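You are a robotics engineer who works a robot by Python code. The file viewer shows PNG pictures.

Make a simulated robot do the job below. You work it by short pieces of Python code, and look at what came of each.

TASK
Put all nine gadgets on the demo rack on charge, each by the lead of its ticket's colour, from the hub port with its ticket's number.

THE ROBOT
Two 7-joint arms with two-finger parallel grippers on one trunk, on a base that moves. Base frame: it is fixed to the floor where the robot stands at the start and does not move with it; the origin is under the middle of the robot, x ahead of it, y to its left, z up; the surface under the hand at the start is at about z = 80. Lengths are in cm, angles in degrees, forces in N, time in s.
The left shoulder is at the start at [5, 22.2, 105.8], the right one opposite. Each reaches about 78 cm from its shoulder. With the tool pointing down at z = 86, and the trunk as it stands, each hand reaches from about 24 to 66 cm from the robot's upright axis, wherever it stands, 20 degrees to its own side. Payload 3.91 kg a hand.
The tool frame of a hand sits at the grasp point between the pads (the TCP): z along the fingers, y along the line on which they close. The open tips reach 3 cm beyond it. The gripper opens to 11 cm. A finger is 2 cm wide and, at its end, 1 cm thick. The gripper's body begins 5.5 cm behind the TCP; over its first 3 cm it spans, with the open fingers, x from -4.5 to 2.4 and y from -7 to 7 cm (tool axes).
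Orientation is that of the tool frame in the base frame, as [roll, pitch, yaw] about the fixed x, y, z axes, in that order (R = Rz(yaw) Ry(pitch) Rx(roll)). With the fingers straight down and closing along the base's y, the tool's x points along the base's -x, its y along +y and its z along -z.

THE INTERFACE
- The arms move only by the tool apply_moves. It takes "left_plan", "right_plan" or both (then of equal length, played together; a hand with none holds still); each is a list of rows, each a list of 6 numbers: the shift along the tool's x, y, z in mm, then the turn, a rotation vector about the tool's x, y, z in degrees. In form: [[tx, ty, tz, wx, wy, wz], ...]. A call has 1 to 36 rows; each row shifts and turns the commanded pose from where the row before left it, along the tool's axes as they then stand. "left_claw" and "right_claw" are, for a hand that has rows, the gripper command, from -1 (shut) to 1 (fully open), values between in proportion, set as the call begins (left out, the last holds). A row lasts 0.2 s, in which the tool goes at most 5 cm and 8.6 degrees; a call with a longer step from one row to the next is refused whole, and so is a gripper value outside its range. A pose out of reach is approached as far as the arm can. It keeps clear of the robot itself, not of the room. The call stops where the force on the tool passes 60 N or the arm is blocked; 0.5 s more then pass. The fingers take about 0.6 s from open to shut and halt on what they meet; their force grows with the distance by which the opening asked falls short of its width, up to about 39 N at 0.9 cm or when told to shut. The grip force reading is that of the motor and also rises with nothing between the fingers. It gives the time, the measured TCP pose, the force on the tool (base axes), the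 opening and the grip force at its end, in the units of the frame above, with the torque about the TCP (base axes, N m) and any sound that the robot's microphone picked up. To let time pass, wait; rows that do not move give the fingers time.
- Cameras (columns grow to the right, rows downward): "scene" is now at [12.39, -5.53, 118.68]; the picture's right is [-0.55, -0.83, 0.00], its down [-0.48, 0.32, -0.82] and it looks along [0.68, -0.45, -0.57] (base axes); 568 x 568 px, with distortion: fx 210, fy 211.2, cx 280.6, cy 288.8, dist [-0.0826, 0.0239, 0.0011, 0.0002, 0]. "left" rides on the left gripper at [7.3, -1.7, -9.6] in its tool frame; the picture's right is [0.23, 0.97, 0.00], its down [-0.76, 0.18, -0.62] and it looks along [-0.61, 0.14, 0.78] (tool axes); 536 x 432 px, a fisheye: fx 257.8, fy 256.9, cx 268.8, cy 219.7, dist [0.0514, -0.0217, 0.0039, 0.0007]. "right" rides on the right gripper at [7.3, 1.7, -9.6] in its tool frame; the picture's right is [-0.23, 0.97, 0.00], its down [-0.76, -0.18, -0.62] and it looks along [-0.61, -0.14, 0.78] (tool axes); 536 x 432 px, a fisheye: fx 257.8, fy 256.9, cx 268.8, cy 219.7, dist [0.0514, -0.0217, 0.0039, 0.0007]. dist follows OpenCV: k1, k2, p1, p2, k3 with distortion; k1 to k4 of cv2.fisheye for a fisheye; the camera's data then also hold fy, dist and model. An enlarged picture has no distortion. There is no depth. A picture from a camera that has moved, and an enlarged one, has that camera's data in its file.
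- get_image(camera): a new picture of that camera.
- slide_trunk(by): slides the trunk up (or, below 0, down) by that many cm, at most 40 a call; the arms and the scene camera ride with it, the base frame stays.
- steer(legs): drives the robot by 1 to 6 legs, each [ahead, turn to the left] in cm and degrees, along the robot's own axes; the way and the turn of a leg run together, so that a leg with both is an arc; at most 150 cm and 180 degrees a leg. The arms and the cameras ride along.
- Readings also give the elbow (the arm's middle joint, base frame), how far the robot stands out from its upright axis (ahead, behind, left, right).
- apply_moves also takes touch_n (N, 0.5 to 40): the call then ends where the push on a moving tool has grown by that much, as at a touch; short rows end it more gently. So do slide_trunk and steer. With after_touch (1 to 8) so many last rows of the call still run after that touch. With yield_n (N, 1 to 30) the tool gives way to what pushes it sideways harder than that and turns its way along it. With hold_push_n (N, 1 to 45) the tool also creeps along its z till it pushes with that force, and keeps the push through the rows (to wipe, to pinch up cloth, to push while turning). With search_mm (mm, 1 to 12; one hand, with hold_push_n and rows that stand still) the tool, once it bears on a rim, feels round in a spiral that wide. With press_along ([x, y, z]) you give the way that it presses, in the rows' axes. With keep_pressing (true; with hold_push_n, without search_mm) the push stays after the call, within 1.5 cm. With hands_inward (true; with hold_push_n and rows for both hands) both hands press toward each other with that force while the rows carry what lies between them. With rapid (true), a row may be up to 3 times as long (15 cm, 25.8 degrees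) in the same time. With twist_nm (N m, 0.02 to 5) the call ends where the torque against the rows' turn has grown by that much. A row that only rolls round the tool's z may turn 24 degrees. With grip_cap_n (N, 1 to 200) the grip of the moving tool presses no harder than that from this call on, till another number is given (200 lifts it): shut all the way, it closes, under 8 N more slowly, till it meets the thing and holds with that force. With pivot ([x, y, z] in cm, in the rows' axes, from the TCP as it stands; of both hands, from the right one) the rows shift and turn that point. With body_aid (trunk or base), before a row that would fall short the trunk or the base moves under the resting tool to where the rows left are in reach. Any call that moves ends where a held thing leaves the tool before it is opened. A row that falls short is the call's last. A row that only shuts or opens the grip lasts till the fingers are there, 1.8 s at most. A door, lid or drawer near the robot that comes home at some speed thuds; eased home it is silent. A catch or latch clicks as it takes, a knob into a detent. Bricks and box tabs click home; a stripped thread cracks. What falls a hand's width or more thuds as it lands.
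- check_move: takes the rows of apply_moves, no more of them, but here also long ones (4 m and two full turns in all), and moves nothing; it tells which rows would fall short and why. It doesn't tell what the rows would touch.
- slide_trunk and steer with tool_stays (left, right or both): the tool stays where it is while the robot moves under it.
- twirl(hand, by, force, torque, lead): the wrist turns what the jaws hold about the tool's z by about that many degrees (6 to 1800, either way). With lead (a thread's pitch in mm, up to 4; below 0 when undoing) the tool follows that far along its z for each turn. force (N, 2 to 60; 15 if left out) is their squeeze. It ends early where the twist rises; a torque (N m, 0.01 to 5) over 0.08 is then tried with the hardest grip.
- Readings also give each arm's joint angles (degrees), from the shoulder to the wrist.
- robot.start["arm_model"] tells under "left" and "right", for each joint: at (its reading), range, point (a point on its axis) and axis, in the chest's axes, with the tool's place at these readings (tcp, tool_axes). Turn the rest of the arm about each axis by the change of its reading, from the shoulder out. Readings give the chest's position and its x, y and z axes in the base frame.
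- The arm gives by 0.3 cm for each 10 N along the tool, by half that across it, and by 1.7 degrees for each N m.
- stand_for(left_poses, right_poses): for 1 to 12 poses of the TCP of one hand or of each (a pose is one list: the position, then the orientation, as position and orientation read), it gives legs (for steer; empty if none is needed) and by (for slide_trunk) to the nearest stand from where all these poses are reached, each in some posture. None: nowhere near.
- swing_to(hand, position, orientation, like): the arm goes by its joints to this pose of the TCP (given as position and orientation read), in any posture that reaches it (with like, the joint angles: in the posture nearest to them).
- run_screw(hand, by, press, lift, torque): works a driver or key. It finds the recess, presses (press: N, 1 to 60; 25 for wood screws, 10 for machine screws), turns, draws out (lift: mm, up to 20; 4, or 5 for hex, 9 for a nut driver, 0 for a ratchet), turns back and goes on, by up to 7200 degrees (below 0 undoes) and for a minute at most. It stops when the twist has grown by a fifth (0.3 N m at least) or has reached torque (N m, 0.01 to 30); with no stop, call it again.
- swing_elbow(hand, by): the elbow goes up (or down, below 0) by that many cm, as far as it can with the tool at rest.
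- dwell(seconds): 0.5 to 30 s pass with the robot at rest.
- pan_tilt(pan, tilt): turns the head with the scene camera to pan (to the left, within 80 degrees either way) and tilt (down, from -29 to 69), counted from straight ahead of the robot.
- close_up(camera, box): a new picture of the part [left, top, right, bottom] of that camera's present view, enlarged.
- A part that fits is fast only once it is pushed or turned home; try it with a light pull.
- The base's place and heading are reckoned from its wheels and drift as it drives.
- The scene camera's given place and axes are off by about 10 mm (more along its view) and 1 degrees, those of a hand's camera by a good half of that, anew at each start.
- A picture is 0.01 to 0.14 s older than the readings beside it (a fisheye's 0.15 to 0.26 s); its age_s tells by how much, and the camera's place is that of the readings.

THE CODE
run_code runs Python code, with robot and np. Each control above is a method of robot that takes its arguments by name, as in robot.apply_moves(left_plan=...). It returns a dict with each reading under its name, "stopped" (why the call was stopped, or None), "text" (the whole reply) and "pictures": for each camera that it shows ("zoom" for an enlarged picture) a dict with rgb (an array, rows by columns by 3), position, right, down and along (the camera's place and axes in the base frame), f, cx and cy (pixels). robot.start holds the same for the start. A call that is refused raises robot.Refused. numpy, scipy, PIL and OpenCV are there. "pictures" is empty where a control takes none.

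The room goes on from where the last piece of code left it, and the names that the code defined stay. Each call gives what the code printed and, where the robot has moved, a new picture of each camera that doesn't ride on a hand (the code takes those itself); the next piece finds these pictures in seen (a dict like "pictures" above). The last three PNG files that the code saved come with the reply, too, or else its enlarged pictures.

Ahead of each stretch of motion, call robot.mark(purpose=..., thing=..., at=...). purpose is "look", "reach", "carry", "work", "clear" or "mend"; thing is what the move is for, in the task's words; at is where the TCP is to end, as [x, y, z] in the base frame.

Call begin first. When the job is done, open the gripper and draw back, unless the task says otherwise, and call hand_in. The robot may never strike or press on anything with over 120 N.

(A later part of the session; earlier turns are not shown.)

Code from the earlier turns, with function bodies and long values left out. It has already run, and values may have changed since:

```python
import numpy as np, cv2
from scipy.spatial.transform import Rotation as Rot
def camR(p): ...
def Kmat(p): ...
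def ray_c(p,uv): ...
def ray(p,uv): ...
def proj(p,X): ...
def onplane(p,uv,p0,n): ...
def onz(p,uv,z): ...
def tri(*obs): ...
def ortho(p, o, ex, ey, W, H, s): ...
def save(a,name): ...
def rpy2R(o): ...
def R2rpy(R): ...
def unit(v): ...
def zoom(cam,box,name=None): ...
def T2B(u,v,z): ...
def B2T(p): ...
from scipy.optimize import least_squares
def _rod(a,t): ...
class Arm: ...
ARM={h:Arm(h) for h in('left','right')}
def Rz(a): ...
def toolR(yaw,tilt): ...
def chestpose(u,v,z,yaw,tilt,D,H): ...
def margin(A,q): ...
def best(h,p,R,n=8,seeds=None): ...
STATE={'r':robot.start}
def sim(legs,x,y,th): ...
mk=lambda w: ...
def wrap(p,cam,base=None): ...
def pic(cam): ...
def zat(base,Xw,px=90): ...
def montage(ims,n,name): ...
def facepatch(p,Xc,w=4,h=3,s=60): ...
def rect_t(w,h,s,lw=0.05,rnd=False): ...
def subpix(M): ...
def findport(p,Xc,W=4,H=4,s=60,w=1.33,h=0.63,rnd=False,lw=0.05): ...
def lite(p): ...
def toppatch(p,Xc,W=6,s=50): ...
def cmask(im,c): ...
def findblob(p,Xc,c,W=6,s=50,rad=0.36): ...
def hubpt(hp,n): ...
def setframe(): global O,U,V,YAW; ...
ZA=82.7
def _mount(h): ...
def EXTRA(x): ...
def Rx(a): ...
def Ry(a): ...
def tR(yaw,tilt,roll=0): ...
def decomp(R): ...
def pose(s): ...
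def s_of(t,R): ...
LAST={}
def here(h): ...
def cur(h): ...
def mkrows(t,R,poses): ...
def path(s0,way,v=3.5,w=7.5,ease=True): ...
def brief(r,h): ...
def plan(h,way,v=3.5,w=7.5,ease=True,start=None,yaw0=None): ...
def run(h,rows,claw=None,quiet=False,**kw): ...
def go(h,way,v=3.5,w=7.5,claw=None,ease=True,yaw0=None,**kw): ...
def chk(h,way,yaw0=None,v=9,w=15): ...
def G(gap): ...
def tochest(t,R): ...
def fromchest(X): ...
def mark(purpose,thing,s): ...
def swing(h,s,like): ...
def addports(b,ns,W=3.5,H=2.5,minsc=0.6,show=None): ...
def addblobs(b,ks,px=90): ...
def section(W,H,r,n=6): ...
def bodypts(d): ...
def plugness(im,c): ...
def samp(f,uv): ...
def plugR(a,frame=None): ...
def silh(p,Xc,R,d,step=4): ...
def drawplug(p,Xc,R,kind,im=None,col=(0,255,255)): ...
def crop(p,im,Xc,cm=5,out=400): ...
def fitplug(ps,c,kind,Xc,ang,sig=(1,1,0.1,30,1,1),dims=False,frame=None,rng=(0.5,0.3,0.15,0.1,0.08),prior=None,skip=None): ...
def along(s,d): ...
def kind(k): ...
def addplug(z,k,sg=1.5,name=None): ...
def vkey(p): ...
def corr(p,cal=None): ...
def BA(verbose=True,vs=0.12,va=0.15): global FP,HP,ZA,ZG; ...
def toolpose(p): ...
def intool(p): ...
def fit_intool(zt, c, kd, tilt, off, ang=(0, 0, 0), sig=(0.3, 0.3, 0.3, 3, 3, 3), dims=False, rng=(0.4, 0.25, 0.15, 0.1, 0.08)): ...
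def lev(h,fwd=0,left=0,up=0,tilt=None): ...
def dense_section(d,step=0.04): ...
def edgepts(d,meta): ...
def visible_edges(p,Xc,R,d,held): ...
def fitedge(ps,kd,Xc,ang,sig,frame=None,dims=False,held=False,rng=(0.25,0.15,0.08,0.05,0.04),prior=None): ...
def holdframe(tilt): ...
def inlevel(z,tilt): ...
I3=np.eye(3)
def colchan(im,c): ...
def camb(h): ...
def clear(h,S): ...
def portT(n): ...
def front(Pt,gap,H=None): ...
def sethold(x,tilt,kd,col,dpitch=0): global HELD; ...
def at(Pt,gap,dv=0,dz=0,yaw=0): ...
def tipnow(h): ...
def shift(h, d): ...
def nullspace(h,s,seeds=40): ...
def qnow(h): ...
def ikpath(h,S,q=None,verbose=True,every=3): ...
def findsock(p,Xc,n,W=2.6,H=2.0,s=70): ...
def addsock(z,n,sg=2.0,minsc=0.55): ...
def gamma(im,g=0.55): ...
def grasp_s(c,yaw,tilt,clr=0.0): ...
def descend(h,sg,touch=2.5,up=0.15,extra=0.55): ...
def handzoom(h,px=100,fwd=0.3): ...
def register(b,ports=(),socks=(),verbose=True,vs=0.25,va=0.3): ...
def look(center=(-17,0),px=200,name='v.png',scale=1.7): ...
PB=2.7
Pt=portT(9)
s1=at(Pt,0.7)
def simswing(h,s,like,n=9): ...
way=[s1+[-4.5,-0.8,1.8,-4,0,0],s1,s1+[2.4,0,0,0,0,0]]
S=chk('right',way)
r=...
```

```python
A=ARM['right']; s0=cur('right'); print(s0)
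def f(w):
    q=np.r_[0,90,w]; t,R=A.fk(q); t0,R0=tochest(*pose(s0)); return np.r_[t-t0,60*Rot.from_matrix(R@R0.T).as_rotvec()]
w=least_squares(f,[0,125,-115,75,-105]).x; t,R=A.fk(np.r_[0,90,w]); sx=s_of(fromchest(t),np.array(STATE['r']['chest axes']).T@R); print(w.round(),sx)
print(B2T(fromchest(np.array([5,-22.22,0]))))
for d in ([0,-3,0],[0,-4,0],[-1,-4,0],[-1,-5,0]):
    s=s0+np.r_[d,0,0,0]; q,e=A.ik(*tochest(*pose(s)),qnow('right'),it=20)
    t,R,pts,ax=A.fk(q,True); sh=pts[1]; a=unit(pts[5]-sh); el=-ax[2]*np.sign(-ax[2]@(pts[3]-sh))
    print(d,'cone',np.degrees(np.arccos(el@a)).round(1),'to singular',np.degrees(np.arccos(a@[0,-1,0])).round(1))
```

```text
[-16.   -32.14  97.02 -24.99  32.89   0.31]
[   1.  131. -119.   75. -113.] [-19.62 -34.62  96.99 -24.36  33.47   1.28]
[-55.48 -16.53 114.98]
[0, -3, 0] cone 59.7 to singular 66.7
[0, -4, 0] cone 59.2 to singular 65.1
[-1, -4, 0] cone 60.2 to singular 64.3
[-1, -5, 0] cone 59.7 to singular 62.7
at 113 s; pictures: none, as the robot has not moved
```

```python
mark('mend','black lead, hub plug: arm posture for port 9',[-19.7,-34.7,97,-24.4,33.4])
r=go('right',[[-19.7,-34.7,97,-24.4,33.4]],v=2.5); print(B2T(r['right_elbow']),r['chest position'])
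r=robot.swing_elbow(hand='right',by=-17); STATE['r']=r; brief(r,'right'); print(B2T(r['right_elbow']),r['chest position'])
way=[[-14,-28,93,-15,33],s1+[-4.5,-0.8,1.8,-4,0,0],s1,s1+[2.4,0,0,0,0,0]]
S=chk('right',way); ikpath('right',S,every=1)
```

```text
right t 114.1 stop None F(uvz) [ 0.3  0.6 -0.6] gap 1.49 grip 39.4 q [-22.6, 93.7, 19.8, 130.8, -120.7, 72.8, -109.8] tip [-19.63 -34.55  97.04 -24.33  33.3   -0.33]
    ["right joints allow a turn about the tool's z of: [280.0, -100.0]"]
[-53.92 -46.29 117.61] [18.08, -18.79, 115.96]
right t 115.2 stop None F(uvz) [ 0.   1.2 -0.8] gap 1.49 grip 39.5 q [-22.0, 93.9, 19.4, 130.8, -120.4, 72.8, -109.7] tip [-19.63 -34.55  97.   -24.33  33.3   -0.33]
    ['right hand out of reach, approached as far as the arm can: row 1']
[-53.92 -46.29 117.61] [17.98, -18.76, 115.63]
4 rows: right hand would fall short: row 4 (row 4: joint 1, 2 at its end (1 is at the shoulder); short by 2.6 cm and 1.0 degrees; another posture of the arm reaches the last pose; with body_aid the robot looks for a place from which the rows are in reach)
  [-15. -30.  94. -17.  33.] [ -37.  120.   19.  126. -120.   50.  -94.] e0.0 elb [-46. -42. 127.] wr [-27. -26. 113.]
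  [-11. -25.  91. -10.  34.] [ -52.  132.   26.  119. -127.   43.  -86.] e0.0 elb [-39. -39. 127.] wr [-24. -23. 109.]
  [ -7. -21.  87.  -3.  35.] [ -64.  140.   31.  108. -133.   36.  -84.] e0.0 elb [-34. -36. 124.] wr [-20. -21. 105.]
  [ -0. -21.  85.  -0.  35.] [ -65.  146.   28.   95. -122.   22.  -95.] e2.6 elb [-33. -33. 125.] wr [-15. -22. 105.]
at 116 s; pictures: scene
```

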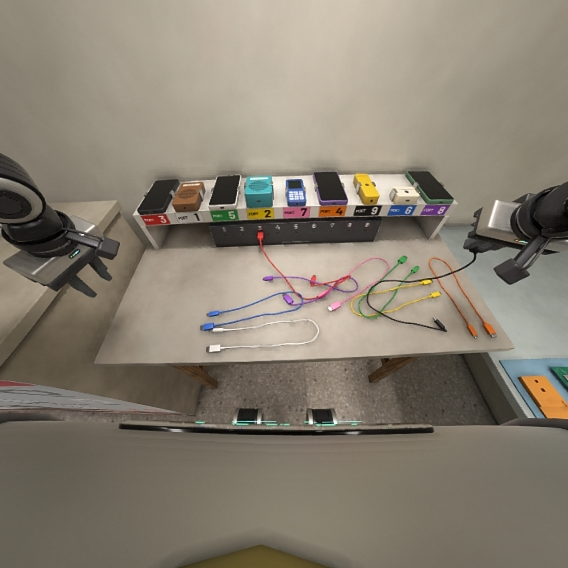

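```python
s0=cur('right')
for d in ([0,0,0],[0,-3,0],[0,-5,0],[-1,-4,0],[-2,-2,0],[0,-8,0]):
    s=s0+np.r_[d,0,0,0]; q,e=A.ik(*tochest(*pose(s)),qnow('right'),it=20)
    t,R,pts,ax=A.fk(q,True); sh=pts[1]; a=unit(pts[5]-sh); el=-ax[2]*np.sign(-ax[2]@(pts[3]-sh))
    print(d,'cone',np.degrees(np.arccos(el@a)).round(1),'to singular',np.degrees(np.arccos(a@[0,-1,0])).round(1),q.round())
t,R=pose(s0+[0.3,0.3,0,0,0,0])
try:
    r=robot.swing_to(hand='right',position=[float(a) for a in t],orientation=[float(a) for a in R2rpy(R)],like=[80,85,-83,130,-120,73,-110]); STATE['r']=r; brief(r,'right')
except robot.Refused as e: print('refused',e)
```

```text
[0, 0, 0] cone 63.5 to singular 65.2 [ -18.   96.   14.  131. -119.   71. -109.]
[0, -3, 0] cone 61.9 to singular 60.0 [ -18.   84.   20.  127. -121.   78. -121.]
[0, -5, 0] cone 60.7 to singular 56.9 [ -19.   80.   24.  125. -122.   79. -127.]
[-1, -4, 0] cone 62.2 to singular 57.4 [ -20.   78.   26.  128. -123.   82. -127.]
[-2, -2, 0] cone 64.2 to singular 59.6 [ -20.   78.   26.  132. -124.   84. -122.]
[0, -8, 0] cone 58.7 to singular 52.6 [ -22.   76.   30.  120. -121.   79. -135.]
right t 123.5 stop None F(uvz) [-0.  -1.  -0.5] gap 1.49 grip 38.9 q [-25.1, 96.5, 21.6, 130.4, -119.6, 71.3, -107.8] tip [-19.2  -34.01  96.93 -24.43  33.3   -0.33]
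at 124 s; pictures: scene
```

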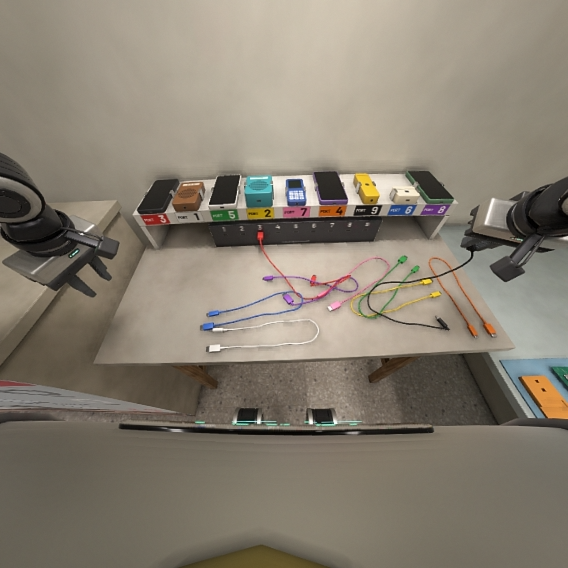

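```python
def chkq(h,way,v=4.5,w=8,yaw0=None,start=None):
    rows,S=plan(h,way,v,w,False,yaw0=yaw0,start=start)
    while len(rows)>36: v*=1.15;w*=1.15; rows,S=plan(h,way,v,w,False,yaw0=yaw0,start=start)
    return robot.check_move(**{h+'_plan':rows})['text']
st=here('right')
end=[s1+[-4.5,-0.8,1.8,-4,0,0],s1,s1+[2.4,0,0,0,0,0]]
for det in ([[-20,-39,97,-24,33]],[[-20,-40,94,-24,33],[-16,-36,90,-20,33]],[[-21,-40,92,-24,33],[-18,-32,88,-15,33]],[[-20,-42,98,-24,33],[-12,-40,94,-15,33]],[[-22,-37,93,-24,33],[-20,-29,89,-15,33]],[[-20,-42,104,-24,33],[-12,-36,104,-15,33]],[[-22,-34,90,-24,33]]):
    print(det,chkq('right',det+end,start=st)[:130])
```

```text
[[-20, -39, 97, -24, 33]] right hand would fall short: row 8 (row 8: joint 1, 2 at its end (1 is at the shoulder); short by 3.2 cm and 1.0 degrees; another 
[[-20, -40, 94, -24, 33], [-16, -36, 90, -20, 33]] every row is in reach
[[-21, -40, 92, -24, 33], [-18, -32, 88, -15, 33]] every row is in reach
[[-20, -42, 98, -24, 33], [-12, -40, 94, -15, 33]] right hand would fall short: row 10 (row 10: joint 1, 2 at its end (1 is at the shoulder); short by 3.2 cm and 1.0 degrees; anothe
[[-22, -37, 93, -24, 33], [-20, -29, 89, -15, 33]] every row is in reach
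[[-20, -42, 104, -24, 33], [-12, -36, 104, -15, 33]] right hand would fall short: row 12 (row 12: joint 1, 2 at its end (1 is at the shoulder); short by 3.2 cm and 1.0 degrees; anothe
[[-22, -34, 90, -24, 33]] right hand would fall short: row 8 (row 8: joint 1, 2 at its end (1 is at the shoulder); short by 3.2 cm and 1.0 degrees; another
at 127 s; pictures: scene
```

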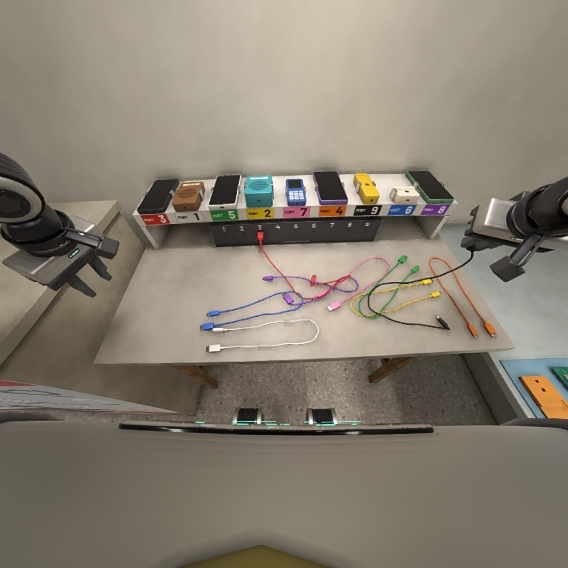

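```python
mark('carry','black lead, hub plug to port 9',[-1.2,-20.8,85,0,35])
way=[[-20,-40,94,-24,33],[-16,-36,90,-20,33],s1+[-4.5,-0.8,1.8,-4,0,0],s1]
rows,S=plan('right',way,3,6); print(len(rows),robot.check_move(right_plan=rows)['text']); clear('right',S)
if 'every row' in robot.check_move(right_plan=rows)['text']:
    r=run('right',rows)
    z,s=handzoom('right',100,1.0); b=LAST['right']; register(b,[5,6,7,8]); print(cur('right'),s1)
    q=inlevel(z,31.0)
    x,n,m=fitedge([q],'black','A',[0,0,-0.13],[0,-7,0],(0.3,0.05,0.15,1,3,1),I3,held=True,rng=(0.12,0.08,0.05,0.04)); print(x[:6],n,m)
    montage([b['rgb'],gamma(z['rgb']),drawplug(q,x[:3],plugR(x[3:6],I3),'A',gamma(z['rgb']))],3,'v.png')
```

```text
14 every row is in reach
body max u -4.1, body/camera min z 89.0, tips min z 84.55
right t 131.1 stop None F(uvz) [ 0.1  0.3 -0.1] gap 1.48 grip 38.4 q [39.3, 39.7, -41.6, 96.2, -145.9, 72.9, -144.9] tip [ -2.82 -20.66  85.2   -0.15  35.2    0.08]
    ["right joints allow a turn about the tool's z of: [340.0, -40.0]"]
reg ['p5', 'p6', 'p7', 'p8'] [-0.07  0.09 -0.07] [-0.36  0.18  0.12] max err 0.007
[ -2.84 -20.68  85.04  -0.11  35.18  -0.21] [ -2.86 -20.77  85.13  -0.    35.3    0.  ]
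[ 0.18 -0.04 -0.24 -0.45 -4.84  0.7 ] 87 0.4
at 131 s; pictures: scene, v.png
```

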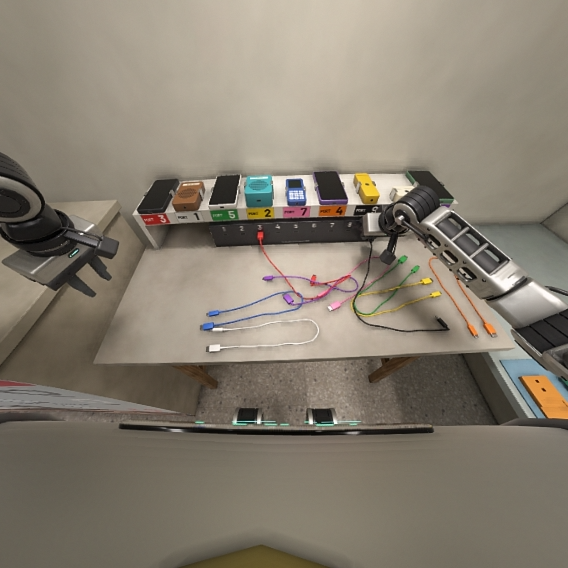

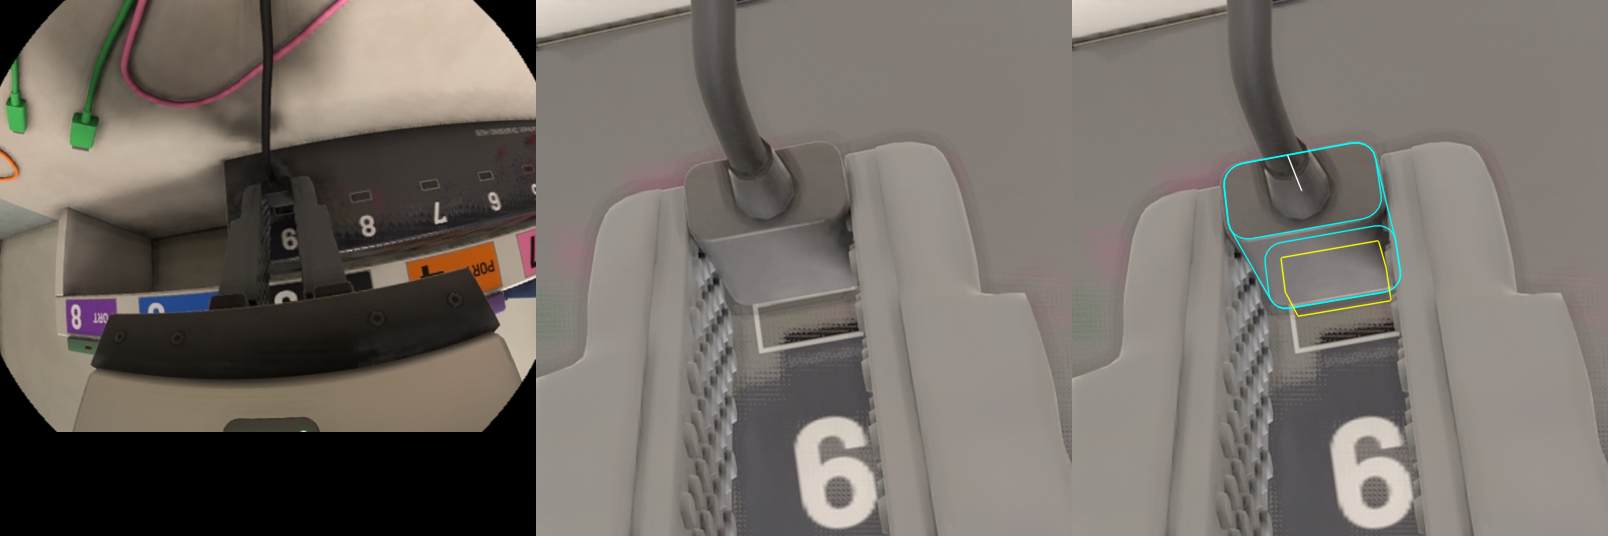

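```python
def insert(h,Pt,depth,over=0.8,touch=22,dv=0,dz=0):
    t,R=here(h); g0=-(tipnow(h)-Pt)[0]
    gaps=[g for g in(0.4,0.2,0.05) if g<g0-0.05]+list(np.arange(-0.12,-depth-over-0.01,-0.17))
    rows=mkrows(t,R,[pose(at(Pt,g,dv,dz)) for g in gaps])+[[0]*6]
    r=run(h,rows,touch_n=touch); print('   torque',r[h+'_torque'],'tip-port (unregistered)',tipnow(h)-Pt); return r
x=np.array([0.04,-0.02,-0.16,0,-6.9+PB,0]); sethold(x,31.0,'A','black'); print(tipnow('right')-Pt)
mark('work','black lead, hub plug into port 9',at(Pt,-0.95))
r=insert('right',Pt,0.95)
z,s=handzoom('right',100,1.0); b=LAST['right']; register(b,[5,6,7,8]); print(tipnow('right')-Pt,cur('right'))
montage([b['rgb'],gamma(z['rgb'])],2,'v.png')
```

```text
[-0.64  0.07 -0.12]
right t 134.2 stop None F(uvz) [-9.7 -0.3  1.8] gap 1.48 grip 38.9 q [43.2, 37.9, -43.7, 90.3, -144.1, 71.5, -147.2] tip [ -1.02 -20.76  85.2    0.18  34.5   -0.16]
    ["right joints allow a turn about the tool's z of: [340.0, -40.0]", 'heard: snap']
   torque [0.07, 0.22, -0.01] tip-port (unregistered) [ 1.4  -0.22 -0.08]
reg ['p6', 'p7', 'p8'] [-0.18  0.17  0.01] [-0.24  0.12  0.26] max err 0.010
[ 1.23 -0.   -0.06] [ -0.97 -20.76  85.12   0.34  34.58  -0.29]
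at 134 s; pictures: scene, v.png
```

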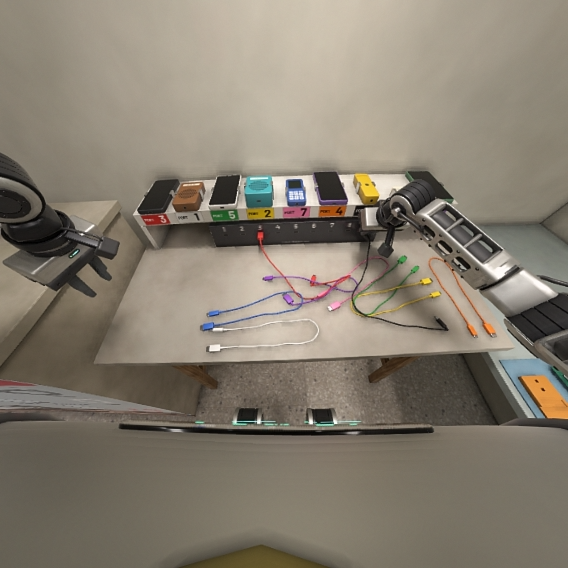

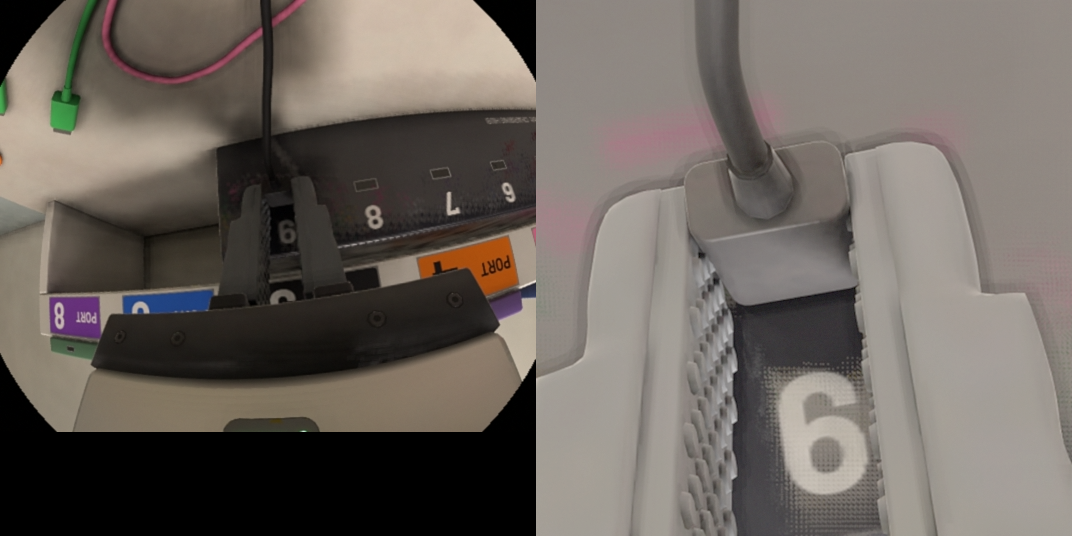

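```python
sc=pic('scene'); z=wrap(robot.close_up(camera='scene',box=[255,245,365,335])['pictures']['zoom'],'scene',sc); zt1=z
save(cv2.resize(z['rgb'],None,fx=2,fy=2,interpolation=cv2.INTER_CUBIC),'v.png')
```

```text
at 134 s; pictures: v.png
```

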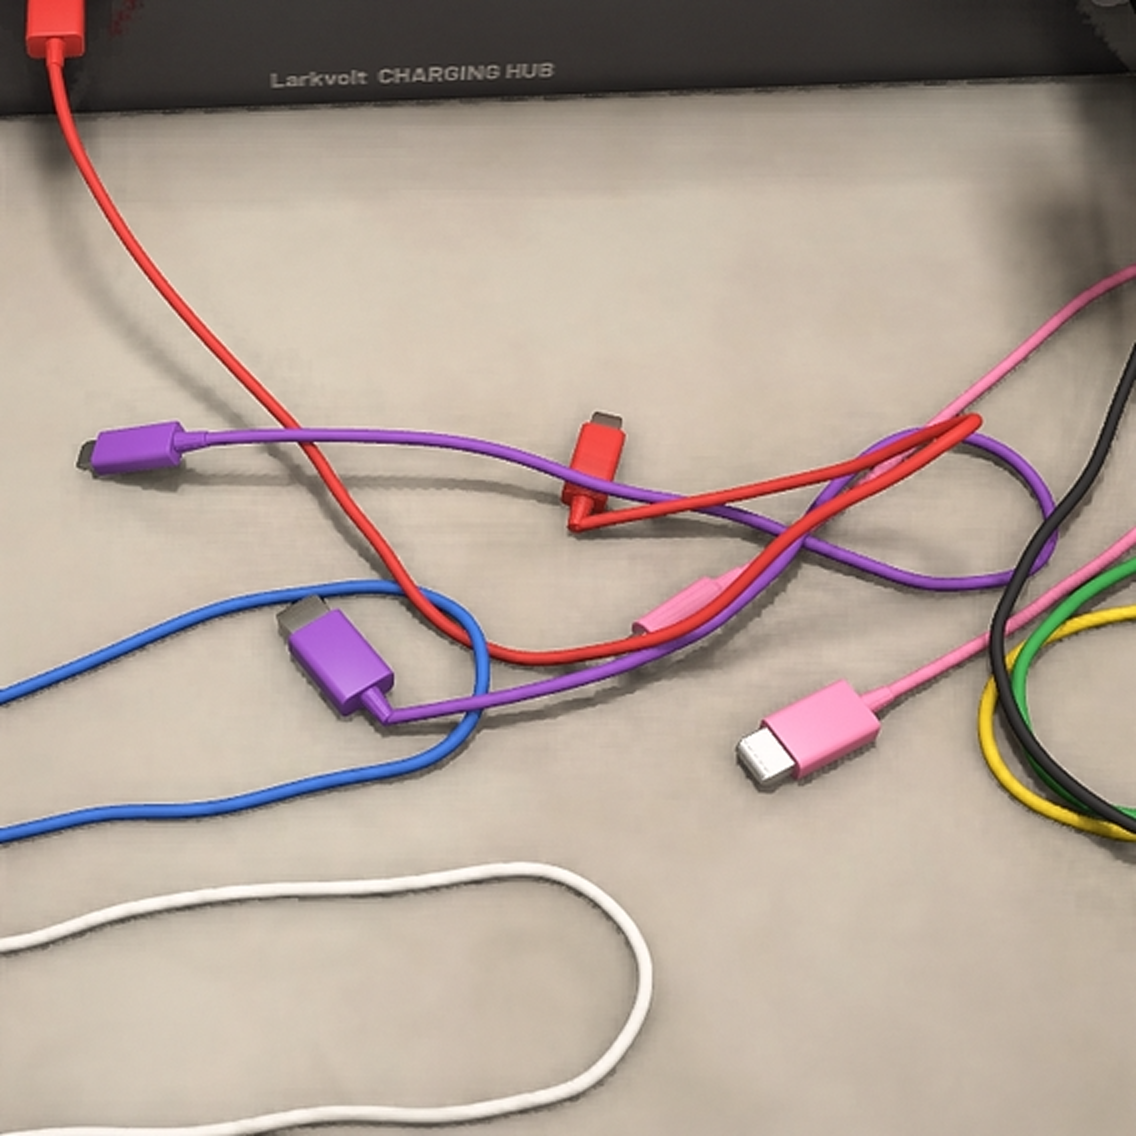

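```python
def scenefit(col,kd,Xc,yaw,pitch=0,sigp=8,px=50,sc=None,sigz=0.15,show=True):
    sc=sc or pic('scene'); z=zat(sc,Xc,px)
    if col not in('black','white'):
        x,n,m=fitplug([z],col,kd,Xc,[yaw,pitch,0],sig=(1,1,sigz,20,sigp,3),rng=(0.4,0.25,0.15,0.1)); Xc,ang=x[:3],x[3:6]
    else: ang=[yaw,pitch,0]
    x,n,m=fitedge([z],col,kd,Xc,ang,(1,1,sigz,20,sigp,3),rng=(0.15,0.1,0.06,0.05)); print(col,kd,B2T(x[:3]),x[3:6],n,m)
    return x,crop(z,drawplug(z,x[:3],plugR(x[3:6]),kd,gamma(z['rgb'],0.75)),x[:3],8,450)
xa,i1=scenefit('purple','A',onz(zt1,(170,331),80.6),40,-5,sc=sc)
xc,i2=scenefit('purple','C',onz(zt1,(68,224),80.6),97,-10,sc=sc)
xr,i3=scenefit('red','C',onz(zt1,(297,232),80.9),-5,-20,sigp=15,sc=sc)
montage([i1,i2,i3],3,'v.png')
nullspace('right',[*B2T(xa[:3]),xa[3],30],25)
```

```text
purple A [-20.22   3.18  80.4 ] [31.74 -1.25 -0.73] 208 0.35
purple C [-13.37   8.28  80.64] [ 76.16 -24.17  -4.5 ] 160 0.34
red C [-14.68  -3.76  80.86] [-19.35  -6.79   2.17] 150 0.23
   [ 109.    3. -146.  118.   29.  -37.  119.] elbow [-27. -18. 124.] m 1
   [  72.   30. -105.  118.   35.  -64.   69.] elbow [-31. -31. 107.] m 26
   [ 38.  28. -69. 118.  26. -80.  42.] elbow [-39. -30.  95.] m 26
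   [  9.   6. -37. 118.   8. -91.   7.] elbow [-50. -19.  86.] m 24
   [ -0.  -9. -26. 118.  -3. -92. -11.] elbow [-54. -11.  86.] m 14
   [ 101.   13. -137.  118. -145.   44.  -77.] elbow [-27. -23. 120.] m 10
   [  74.   29. -108.  118. -144.   62. -108.] elbow [-30. -30. 108.] m 20
   [  34.   27.  -65.  118. -155.   82. -142.] elbow [-40. -29.  93.] m 9
at 134 s; pictures: v.png
```

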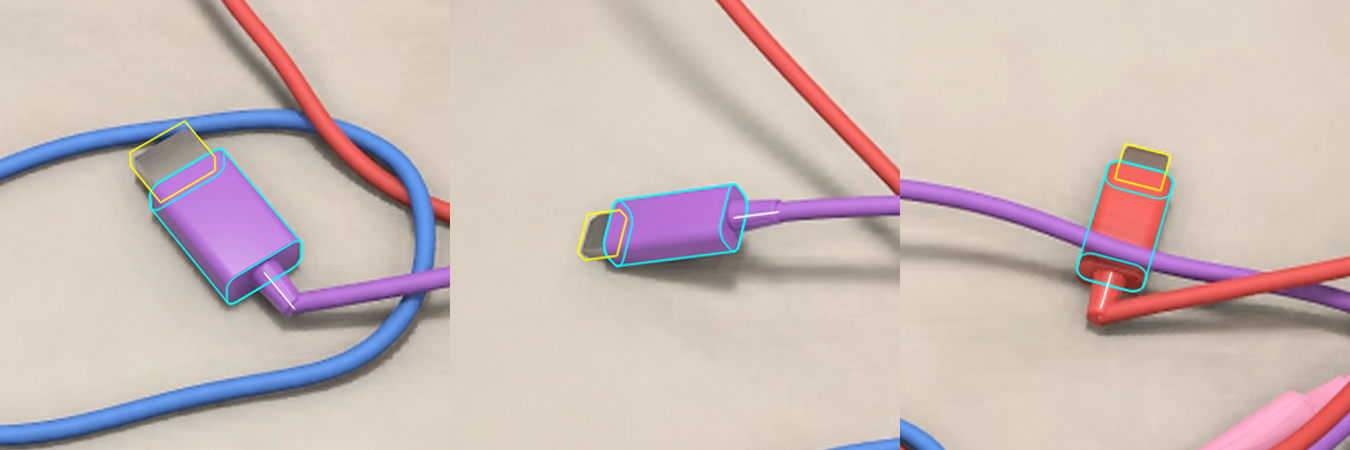

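```python
def release_to(h,way,thing,nxt,gap=2.9,relax=0.5,v=3.5,w=7,out=3.5,yaw0=0):
    s0=cur(h); mark('clear',thing,along(s0,-out))
    run(h,[shift(h,[-relax/2,0,0])]*2,quiet=True)
    t,R=here(h); s0=s_of(t,R); S=path(s0,[along(s0,-out)]+way,v,w); clear(h,S)
    rows=[[0]*6]+mkrows(t,R,[pose(s) for s in S])
    if len(rows)<=36:
        c=robot.check_move(**{h+'_plan':rows})['text']
        if 'every row' not in c: print('NOT RUN',c); return None
    k=1+int(np.searchsorted(np.linalg.norm(S[:,:3]-s0[:3],axis=1).cumsum(),1e9))
    mark('reach',nxt,way[-1])
    return run(h,rows,claw=G(gap))
sg=grasp_s([-20.25,3.17],32,30)
r=release_to('right',[[-11,-16,93,10,33],[-20,-3,90,27,30],along(sg,-3.0)],'black lead, hub plug','purple lead, hub plug',gap=2.8)
z,s=handzoom('right',130); b=LAST['right']; register(b,[2,4,5,6,7]); print(cur('right'),along(sg,-3.0))
def handfit(h,col,kd,Xc,yaw,pitch=0,sigp=6,px=100,sigz=0.08,extra=()):
    z=zat(LAST[h],Xc,px); ang=[yaw,pitch,0]
    if col not in('black','white'):
        x,n,m=fitplug([z,*extra],col,kd,Xc,ang,sig=(1,1,sigz,20,sigp,3),rng=(0.5,0.3,0.15,0.1)); Xc,ang=np.r_[x[:2],Xc[2]],x[3:6]; X1=x[:3]
    else: X1=Xc
    x,n,m=fitedge([z,*extra],col,kd,X1,ang,(1,1,sigz,20,sigp,3),rng=(0.15,0.1,0.06,0.04),prior=np.r_[Xc,ang]); print(col,kd,B2T(x[:3]),x[3:6],n,m)
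    return x,drawplug(z,x[:3],plugR(x[3:6]),kd,gamma(z['rgb'],0.75))
x,im=handfit('right','purple','A',np.r_[xa[:2],ZA],32)
montage([b['rgb'],im],2,'v.png')
```

```text
body max u -3.0, body/camera min z 88.3, tips min z 82.65
right t 138.3 stop None F(uvz) [-0.7 -0.4  0.3] gap 2.79 grip 0.2 q [36.2, 28.3, -64.9, 124.2, -153.1, 86.5, -139.0] tip [-21.59   2.45  83.14  31.54  29.9   -0.43]
    ["right joints allow a turn about the tool's z of: [330.0, -110.0]"]
reg ['p2', 'p5', 'p6', 'p7'] [-0.08 -0.22  0.37] [-0.32 -0.14 -0.14] max err 0.004
[-21.59   2.22  83.48  31.67  30.16  -0.53] [-21.52   2.38  83.15  32.    30.     0.  ]
purple A [-20.17   3.2   80.35] [31.61 -1.27 -0.05] 195 0.27
at 138 s; pictures: scene, v.png
```

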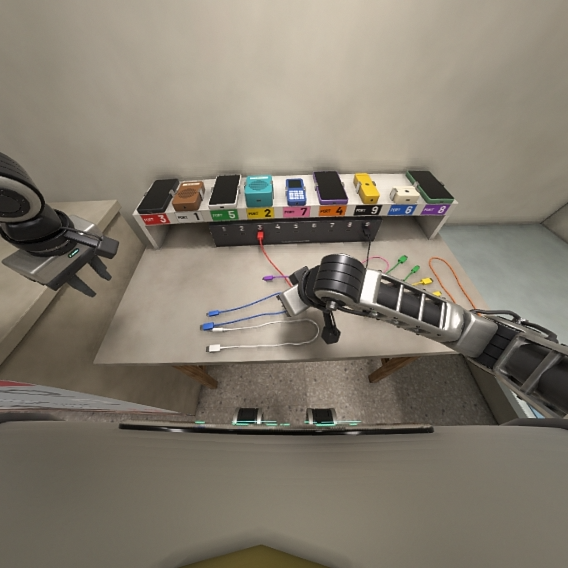

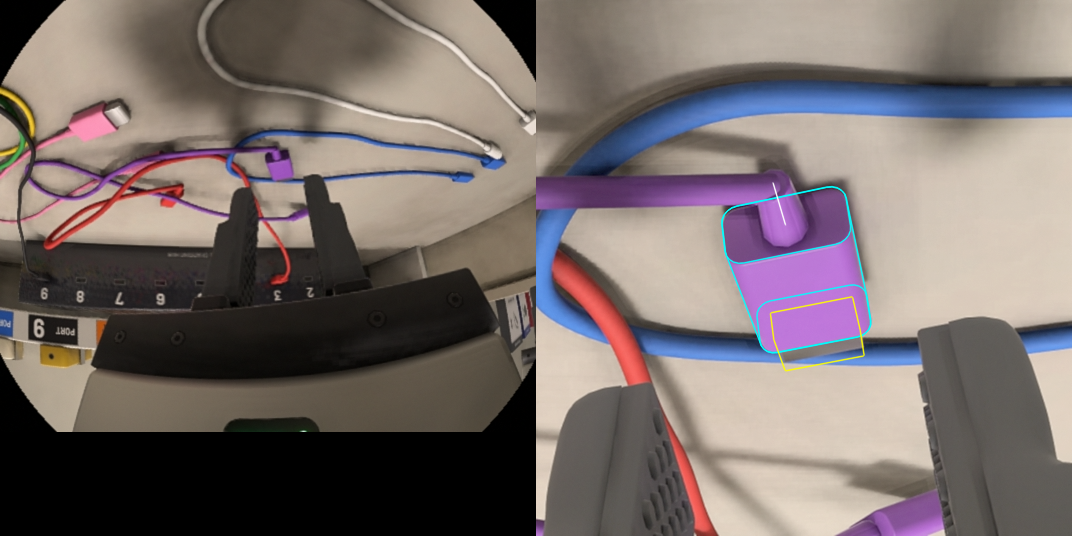

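```python
def levelfit(h,col,kd,off=(0.1,0,-0.08),ang=(0,-2,0),held=False,tilt=None,px=100,sigz=0.12,sigp=4,fwd=0.3,coarse=True):
    z,s=handzoom(h,px,fwd); tilt=s[4] if tilt is None else tilt; q=inlevel(z,tilt); off=np.array(off,float); x0=np.r_[off,ang]; x=x0
    if not held and coarse and col not in('black','white'):
        x,n,m=fitplug([q],col,kd,off,list(ang),sig=(1,1,sigz/2,10,sigp,2),frame=I3,rng=(0.5,0.3,0.15,0.1))
    x,n,m=fitedge([q],col,kd,x[:3],x[3:6],(0.5,0.05 if held else 0.5,sigz,1 if held else 10,sigp,1.5 if held else 3),I3,held=held,rng=(0.15,0.1,0.06,0.04),prior=x0)
    print('level fit',x[:6],n,m,'tilt %.1f'%tilt)
    g=gamma(z['rgb'],0.55 if col=='black' else 0.8)
    return x,tilt,np.hstack([g,drawplug(q,x[:3],plugR(x[3:6],I3),kd,g)])
sg=grasp_s([-20.25,3.15],31.6,30)
r=descend('right',sg)
x,tl,im=levelfit('right','purple','A'); save(im,'v.png')
```

```text
right t 141.1 stop None F(uvz) [-0.  -1.2 -0.2] gap 2.79 grip 0.1 q [34.9, 26.4, -65.5, 117.9, -154.5, 81.6, -140.8] tip [-20.1    3.6   80.64  31.64  29.8    0.43]
    ["right joints allow a turn about the tool's z of: [330.0, -110.0]", 'a touch in row 9; it went on from row 13']
level fit [-0.55 -0.28 -0.05  1.2   7.05 -0.34] 117 0.33 tilt 29.7
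at 141 s; pictures: scene, v.png
```

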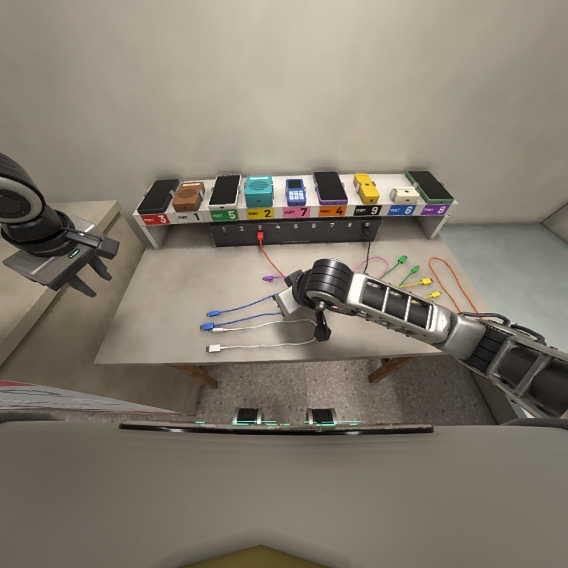

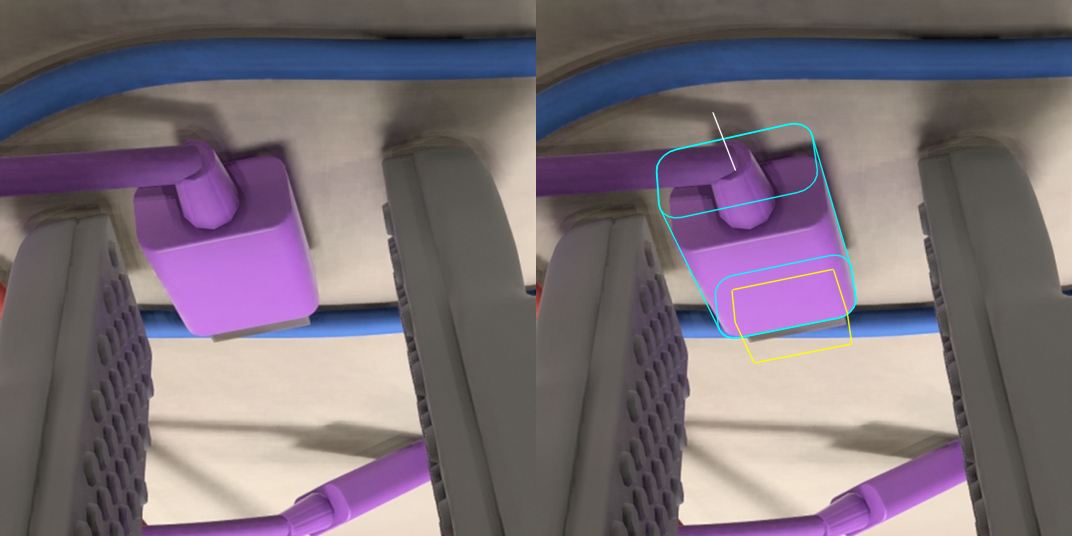

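```python
x,tl,im=levelfit('right','purple','A',off=(-0.15,-0.3,-0.08),coarse=False)
def closeon(h,x,want=0.05,dz=0):
    return run(h,[lev(h,x[0]-want,x[1],dz),[0]*6,[0]*6],claw=-1)
if abs(x[4]+2)<3.5:
    r=closeon('right',x)
    x,tl,im2=levelfit('right','purple','A',off=(0.05,0,x[2]),ang=(0,x[4],0),held=True,px=90); xP=x.copy(); tlP=tl; im=np.vstack([im,im2])
save(im,'v.png')
```

```text
level fit [-0.12 -0.29 -0.1   0.07 -1.68  0.08] 186 0.55 tilt 29.7
right t 141.8 stop None F(uvz) [-0.2  0.3  0.5] gap 1.47 grip 38.9 q [34.8, 27.2, -65.4, 118.5, -154.3, 81.4, -140.8] tip [-20.29   3.15  80.68  31.64  29.8    0.43]
    ["right joints allow a turn about the tool's z of: [330.0, -110.0]"]
level fit [ 0.05 -0.01 -0.2   0.01  1.28  1.08] 81 0.31 tilt 29.8
at 142 s; pictures: scene, v.png
```

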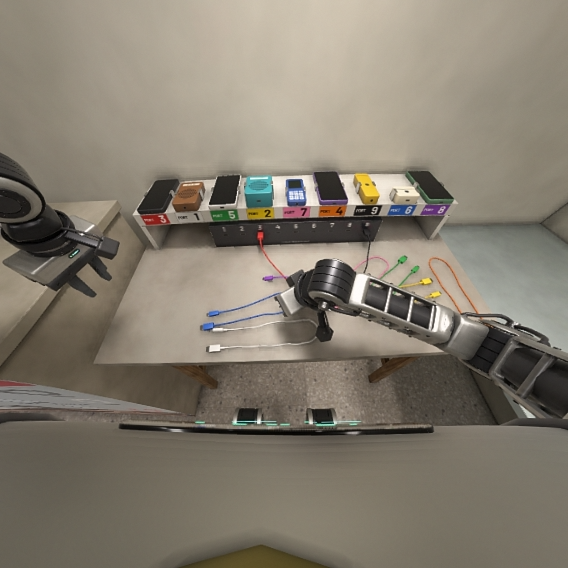

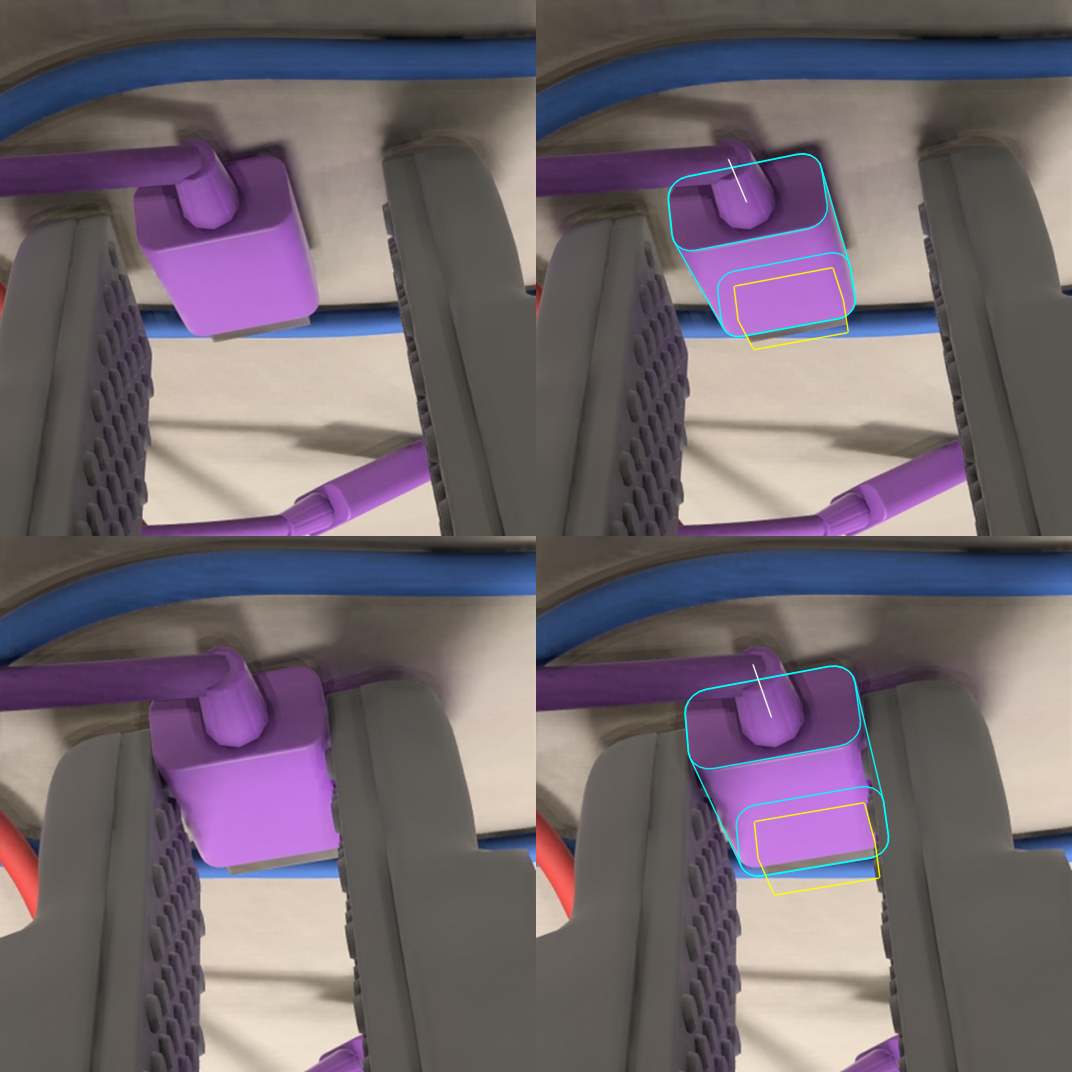

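```python
x=np.array([0.03,0,-0.13,0,-1.7+PB,0]); sethold(x,29.8,'A','purple'); Pt=portT(8); s1=at(Pt,0.7); print(s1)
s0=cur('right')
way=[s0+[-0.7,-0.5,2.5,0,-1,0],[-23.5,-6,87,15,24],[-21,-15,89,5,24],s1+[-7,-0.8,2.5,0,0,0],s1]
rows,S=plan('right',way,2.2,6); c=robot.check_move(right_plan=rows)['text']; print(len(rows),c); clear('right',S); ikpath('right',S,every=4)
mark('carry','purple lead, hub plug to port 8',at(Pt,-0.95))
if 'every row' in c:
    r=run('right',rows)
    x,tl,im=levelfit('right','purple','A',off=(0.03,0,-0.13),ang=(0,-1.7,0),held=True,tilt=29.8,fwd=1.0); b=LAST['right']; register(b,[5,6,7]); print(cur('right'),s1)
    montage([b['rgb'],im[:,:536],im[:,536:]],3,'v.png')
```

```text
[ -2.88 -15.57  85.13  -0.    28.8    0.  ]
20 every row is in reach
body max u -3.0, body/camera min z 87.1, tips min z 81.24
  [-20.   3.  82.  32.  29.] [  51.   31.  -81.  120. -147.   77. -128.] e0.0 elb [-35. -31.  99.] wr [-30.  -3. 101.]
  [-23.  -3.  86.  20.  25.] [  77.   40.  -99.  132. -133.   77. -104.] e0.0 elb [-33. -35. 110.] wr [-32.  -6. 106.]
  [-23. -12.  88.   9.  24.] [  81.   56.  -98.  137. -128.   76. -105.] e0.0 elb [-38. -41. 112.] wr [-31. -13. 108.]
  [-16. -16.  89.   2.  26.] [  80.   58.  -94.  125. -127.   72. -110.] e0.0 elb [-39. -42. 112.] wr [-26. -16. 108.]
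  [ -8. -16.  87.  -0.  29.] [  81.   49.  -96.  106. -126.   65. -116.] e0.0 elb [-36. -39. 112.] wr [-18. -16. 106.]
  [ -3. -16.  85.  -0.  29.] [  81.   41.  -99.   92. -123.   59. -120.] e0.0 elb [-33. -36. 112.] wr [-13. -16. 104.]
right t 146.2 stop None F(uvz) [ 0.  -1.4  0.1] gap 1.47 grip 39.5 q [47.8, 34.1, -51.6, 91.9, -142.9, 78.3, -139.7] tip [ -2.84 -15.47  85.14   0.29  29.    -0.17]
    ["right joints allow a turn about the tool's z of: [330.0, -40.0]"]
level fit [-0.04 -0.   -0.19 -0.05 -1.92  0.87] 80 0.09 tilt 29.8
reg ['p5', 'p6', 'p7'] [-0.18  0.12  0.03] [-0.21  0.1   0.21] max err 0.010
[ -3.01 -15.38  85.21   0.45  29.08  -0.31] [ -2.88 -15.57  85.13  -0.    28.8    0.  ]
at 146 s; pictures: scene, v.png
```

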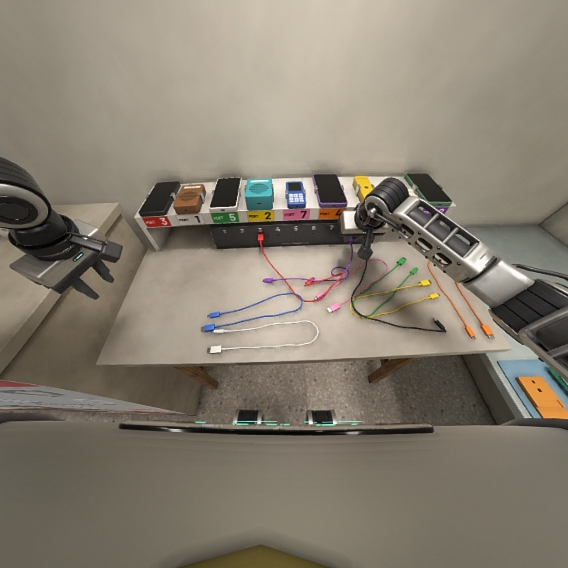

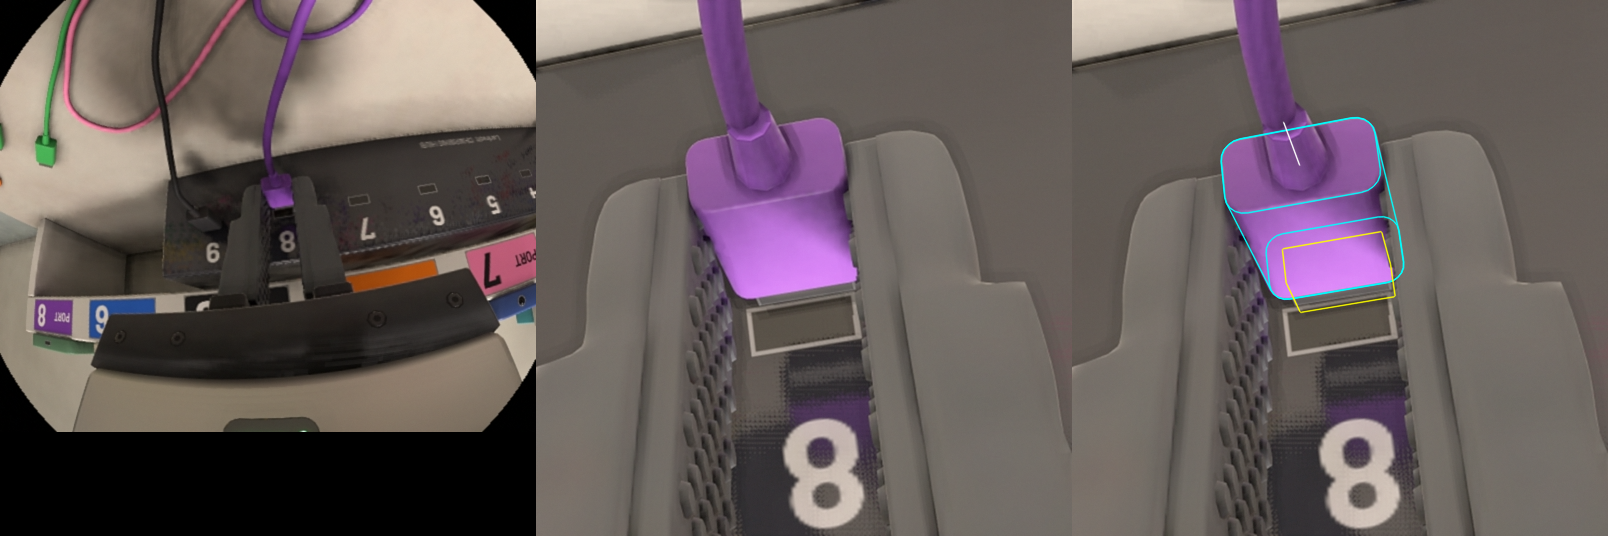

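```python
register(b,[5,6,7,8])
x[4]+=PB-0.5; x[3]=0; x[5]=0.3; sethold(x,29.8,'A','purple'); print(tipnow('right')-Pt)
mark('work','purple lead, hub plug into port 8',at(Pt,-0.95))
r=insert('right',Pt,0.95)
z,s=handzoom('right',100,1.0); b=LAST['right']; register(b,[5,6,7]); print(tipnow('right')-Pt,cur('right'))
z2=look((-15,-2),130,scale=1)
montage([gamma(z['rgb'],0.8),z2['rgb']],2,'v.png')
```

```text
reg ['p5', 'p6', 'p7'] [-0.17  0.12  0.03] [-0.21  0.1   0.23] max err 0.012
[-0.9   0.21 -0.  ]
right t 149.2 stop None F(uvz) [-16.9  -0.6   3.2] gap 1.47 grip 39.7 q [50.4, 31.5, -52.1, 85.7, -142.2, 77.3, -141.6] tip [ -1.03 -15.57  85.32  -0.31  28.6   -0.18]
    ["right joints allow a turn about the tool's z of: [330.0, -40.0]", 'heard: snap']
   torque [0.12, 0.34, 0.0] tip-port (unregistered) [ 1.13 -0.14 -0.12]
reg ['p5', 'p6', 'p7'] [-0.07  0.11  0.08] [-0.22  0.07  0.18] max err 0.013
[ 1.07 -0.02 -0.02] [ -1.03 -15.58  85.21  -0.2   28.53  -0.37]
at 149 s; pictures: scene, v.png
```

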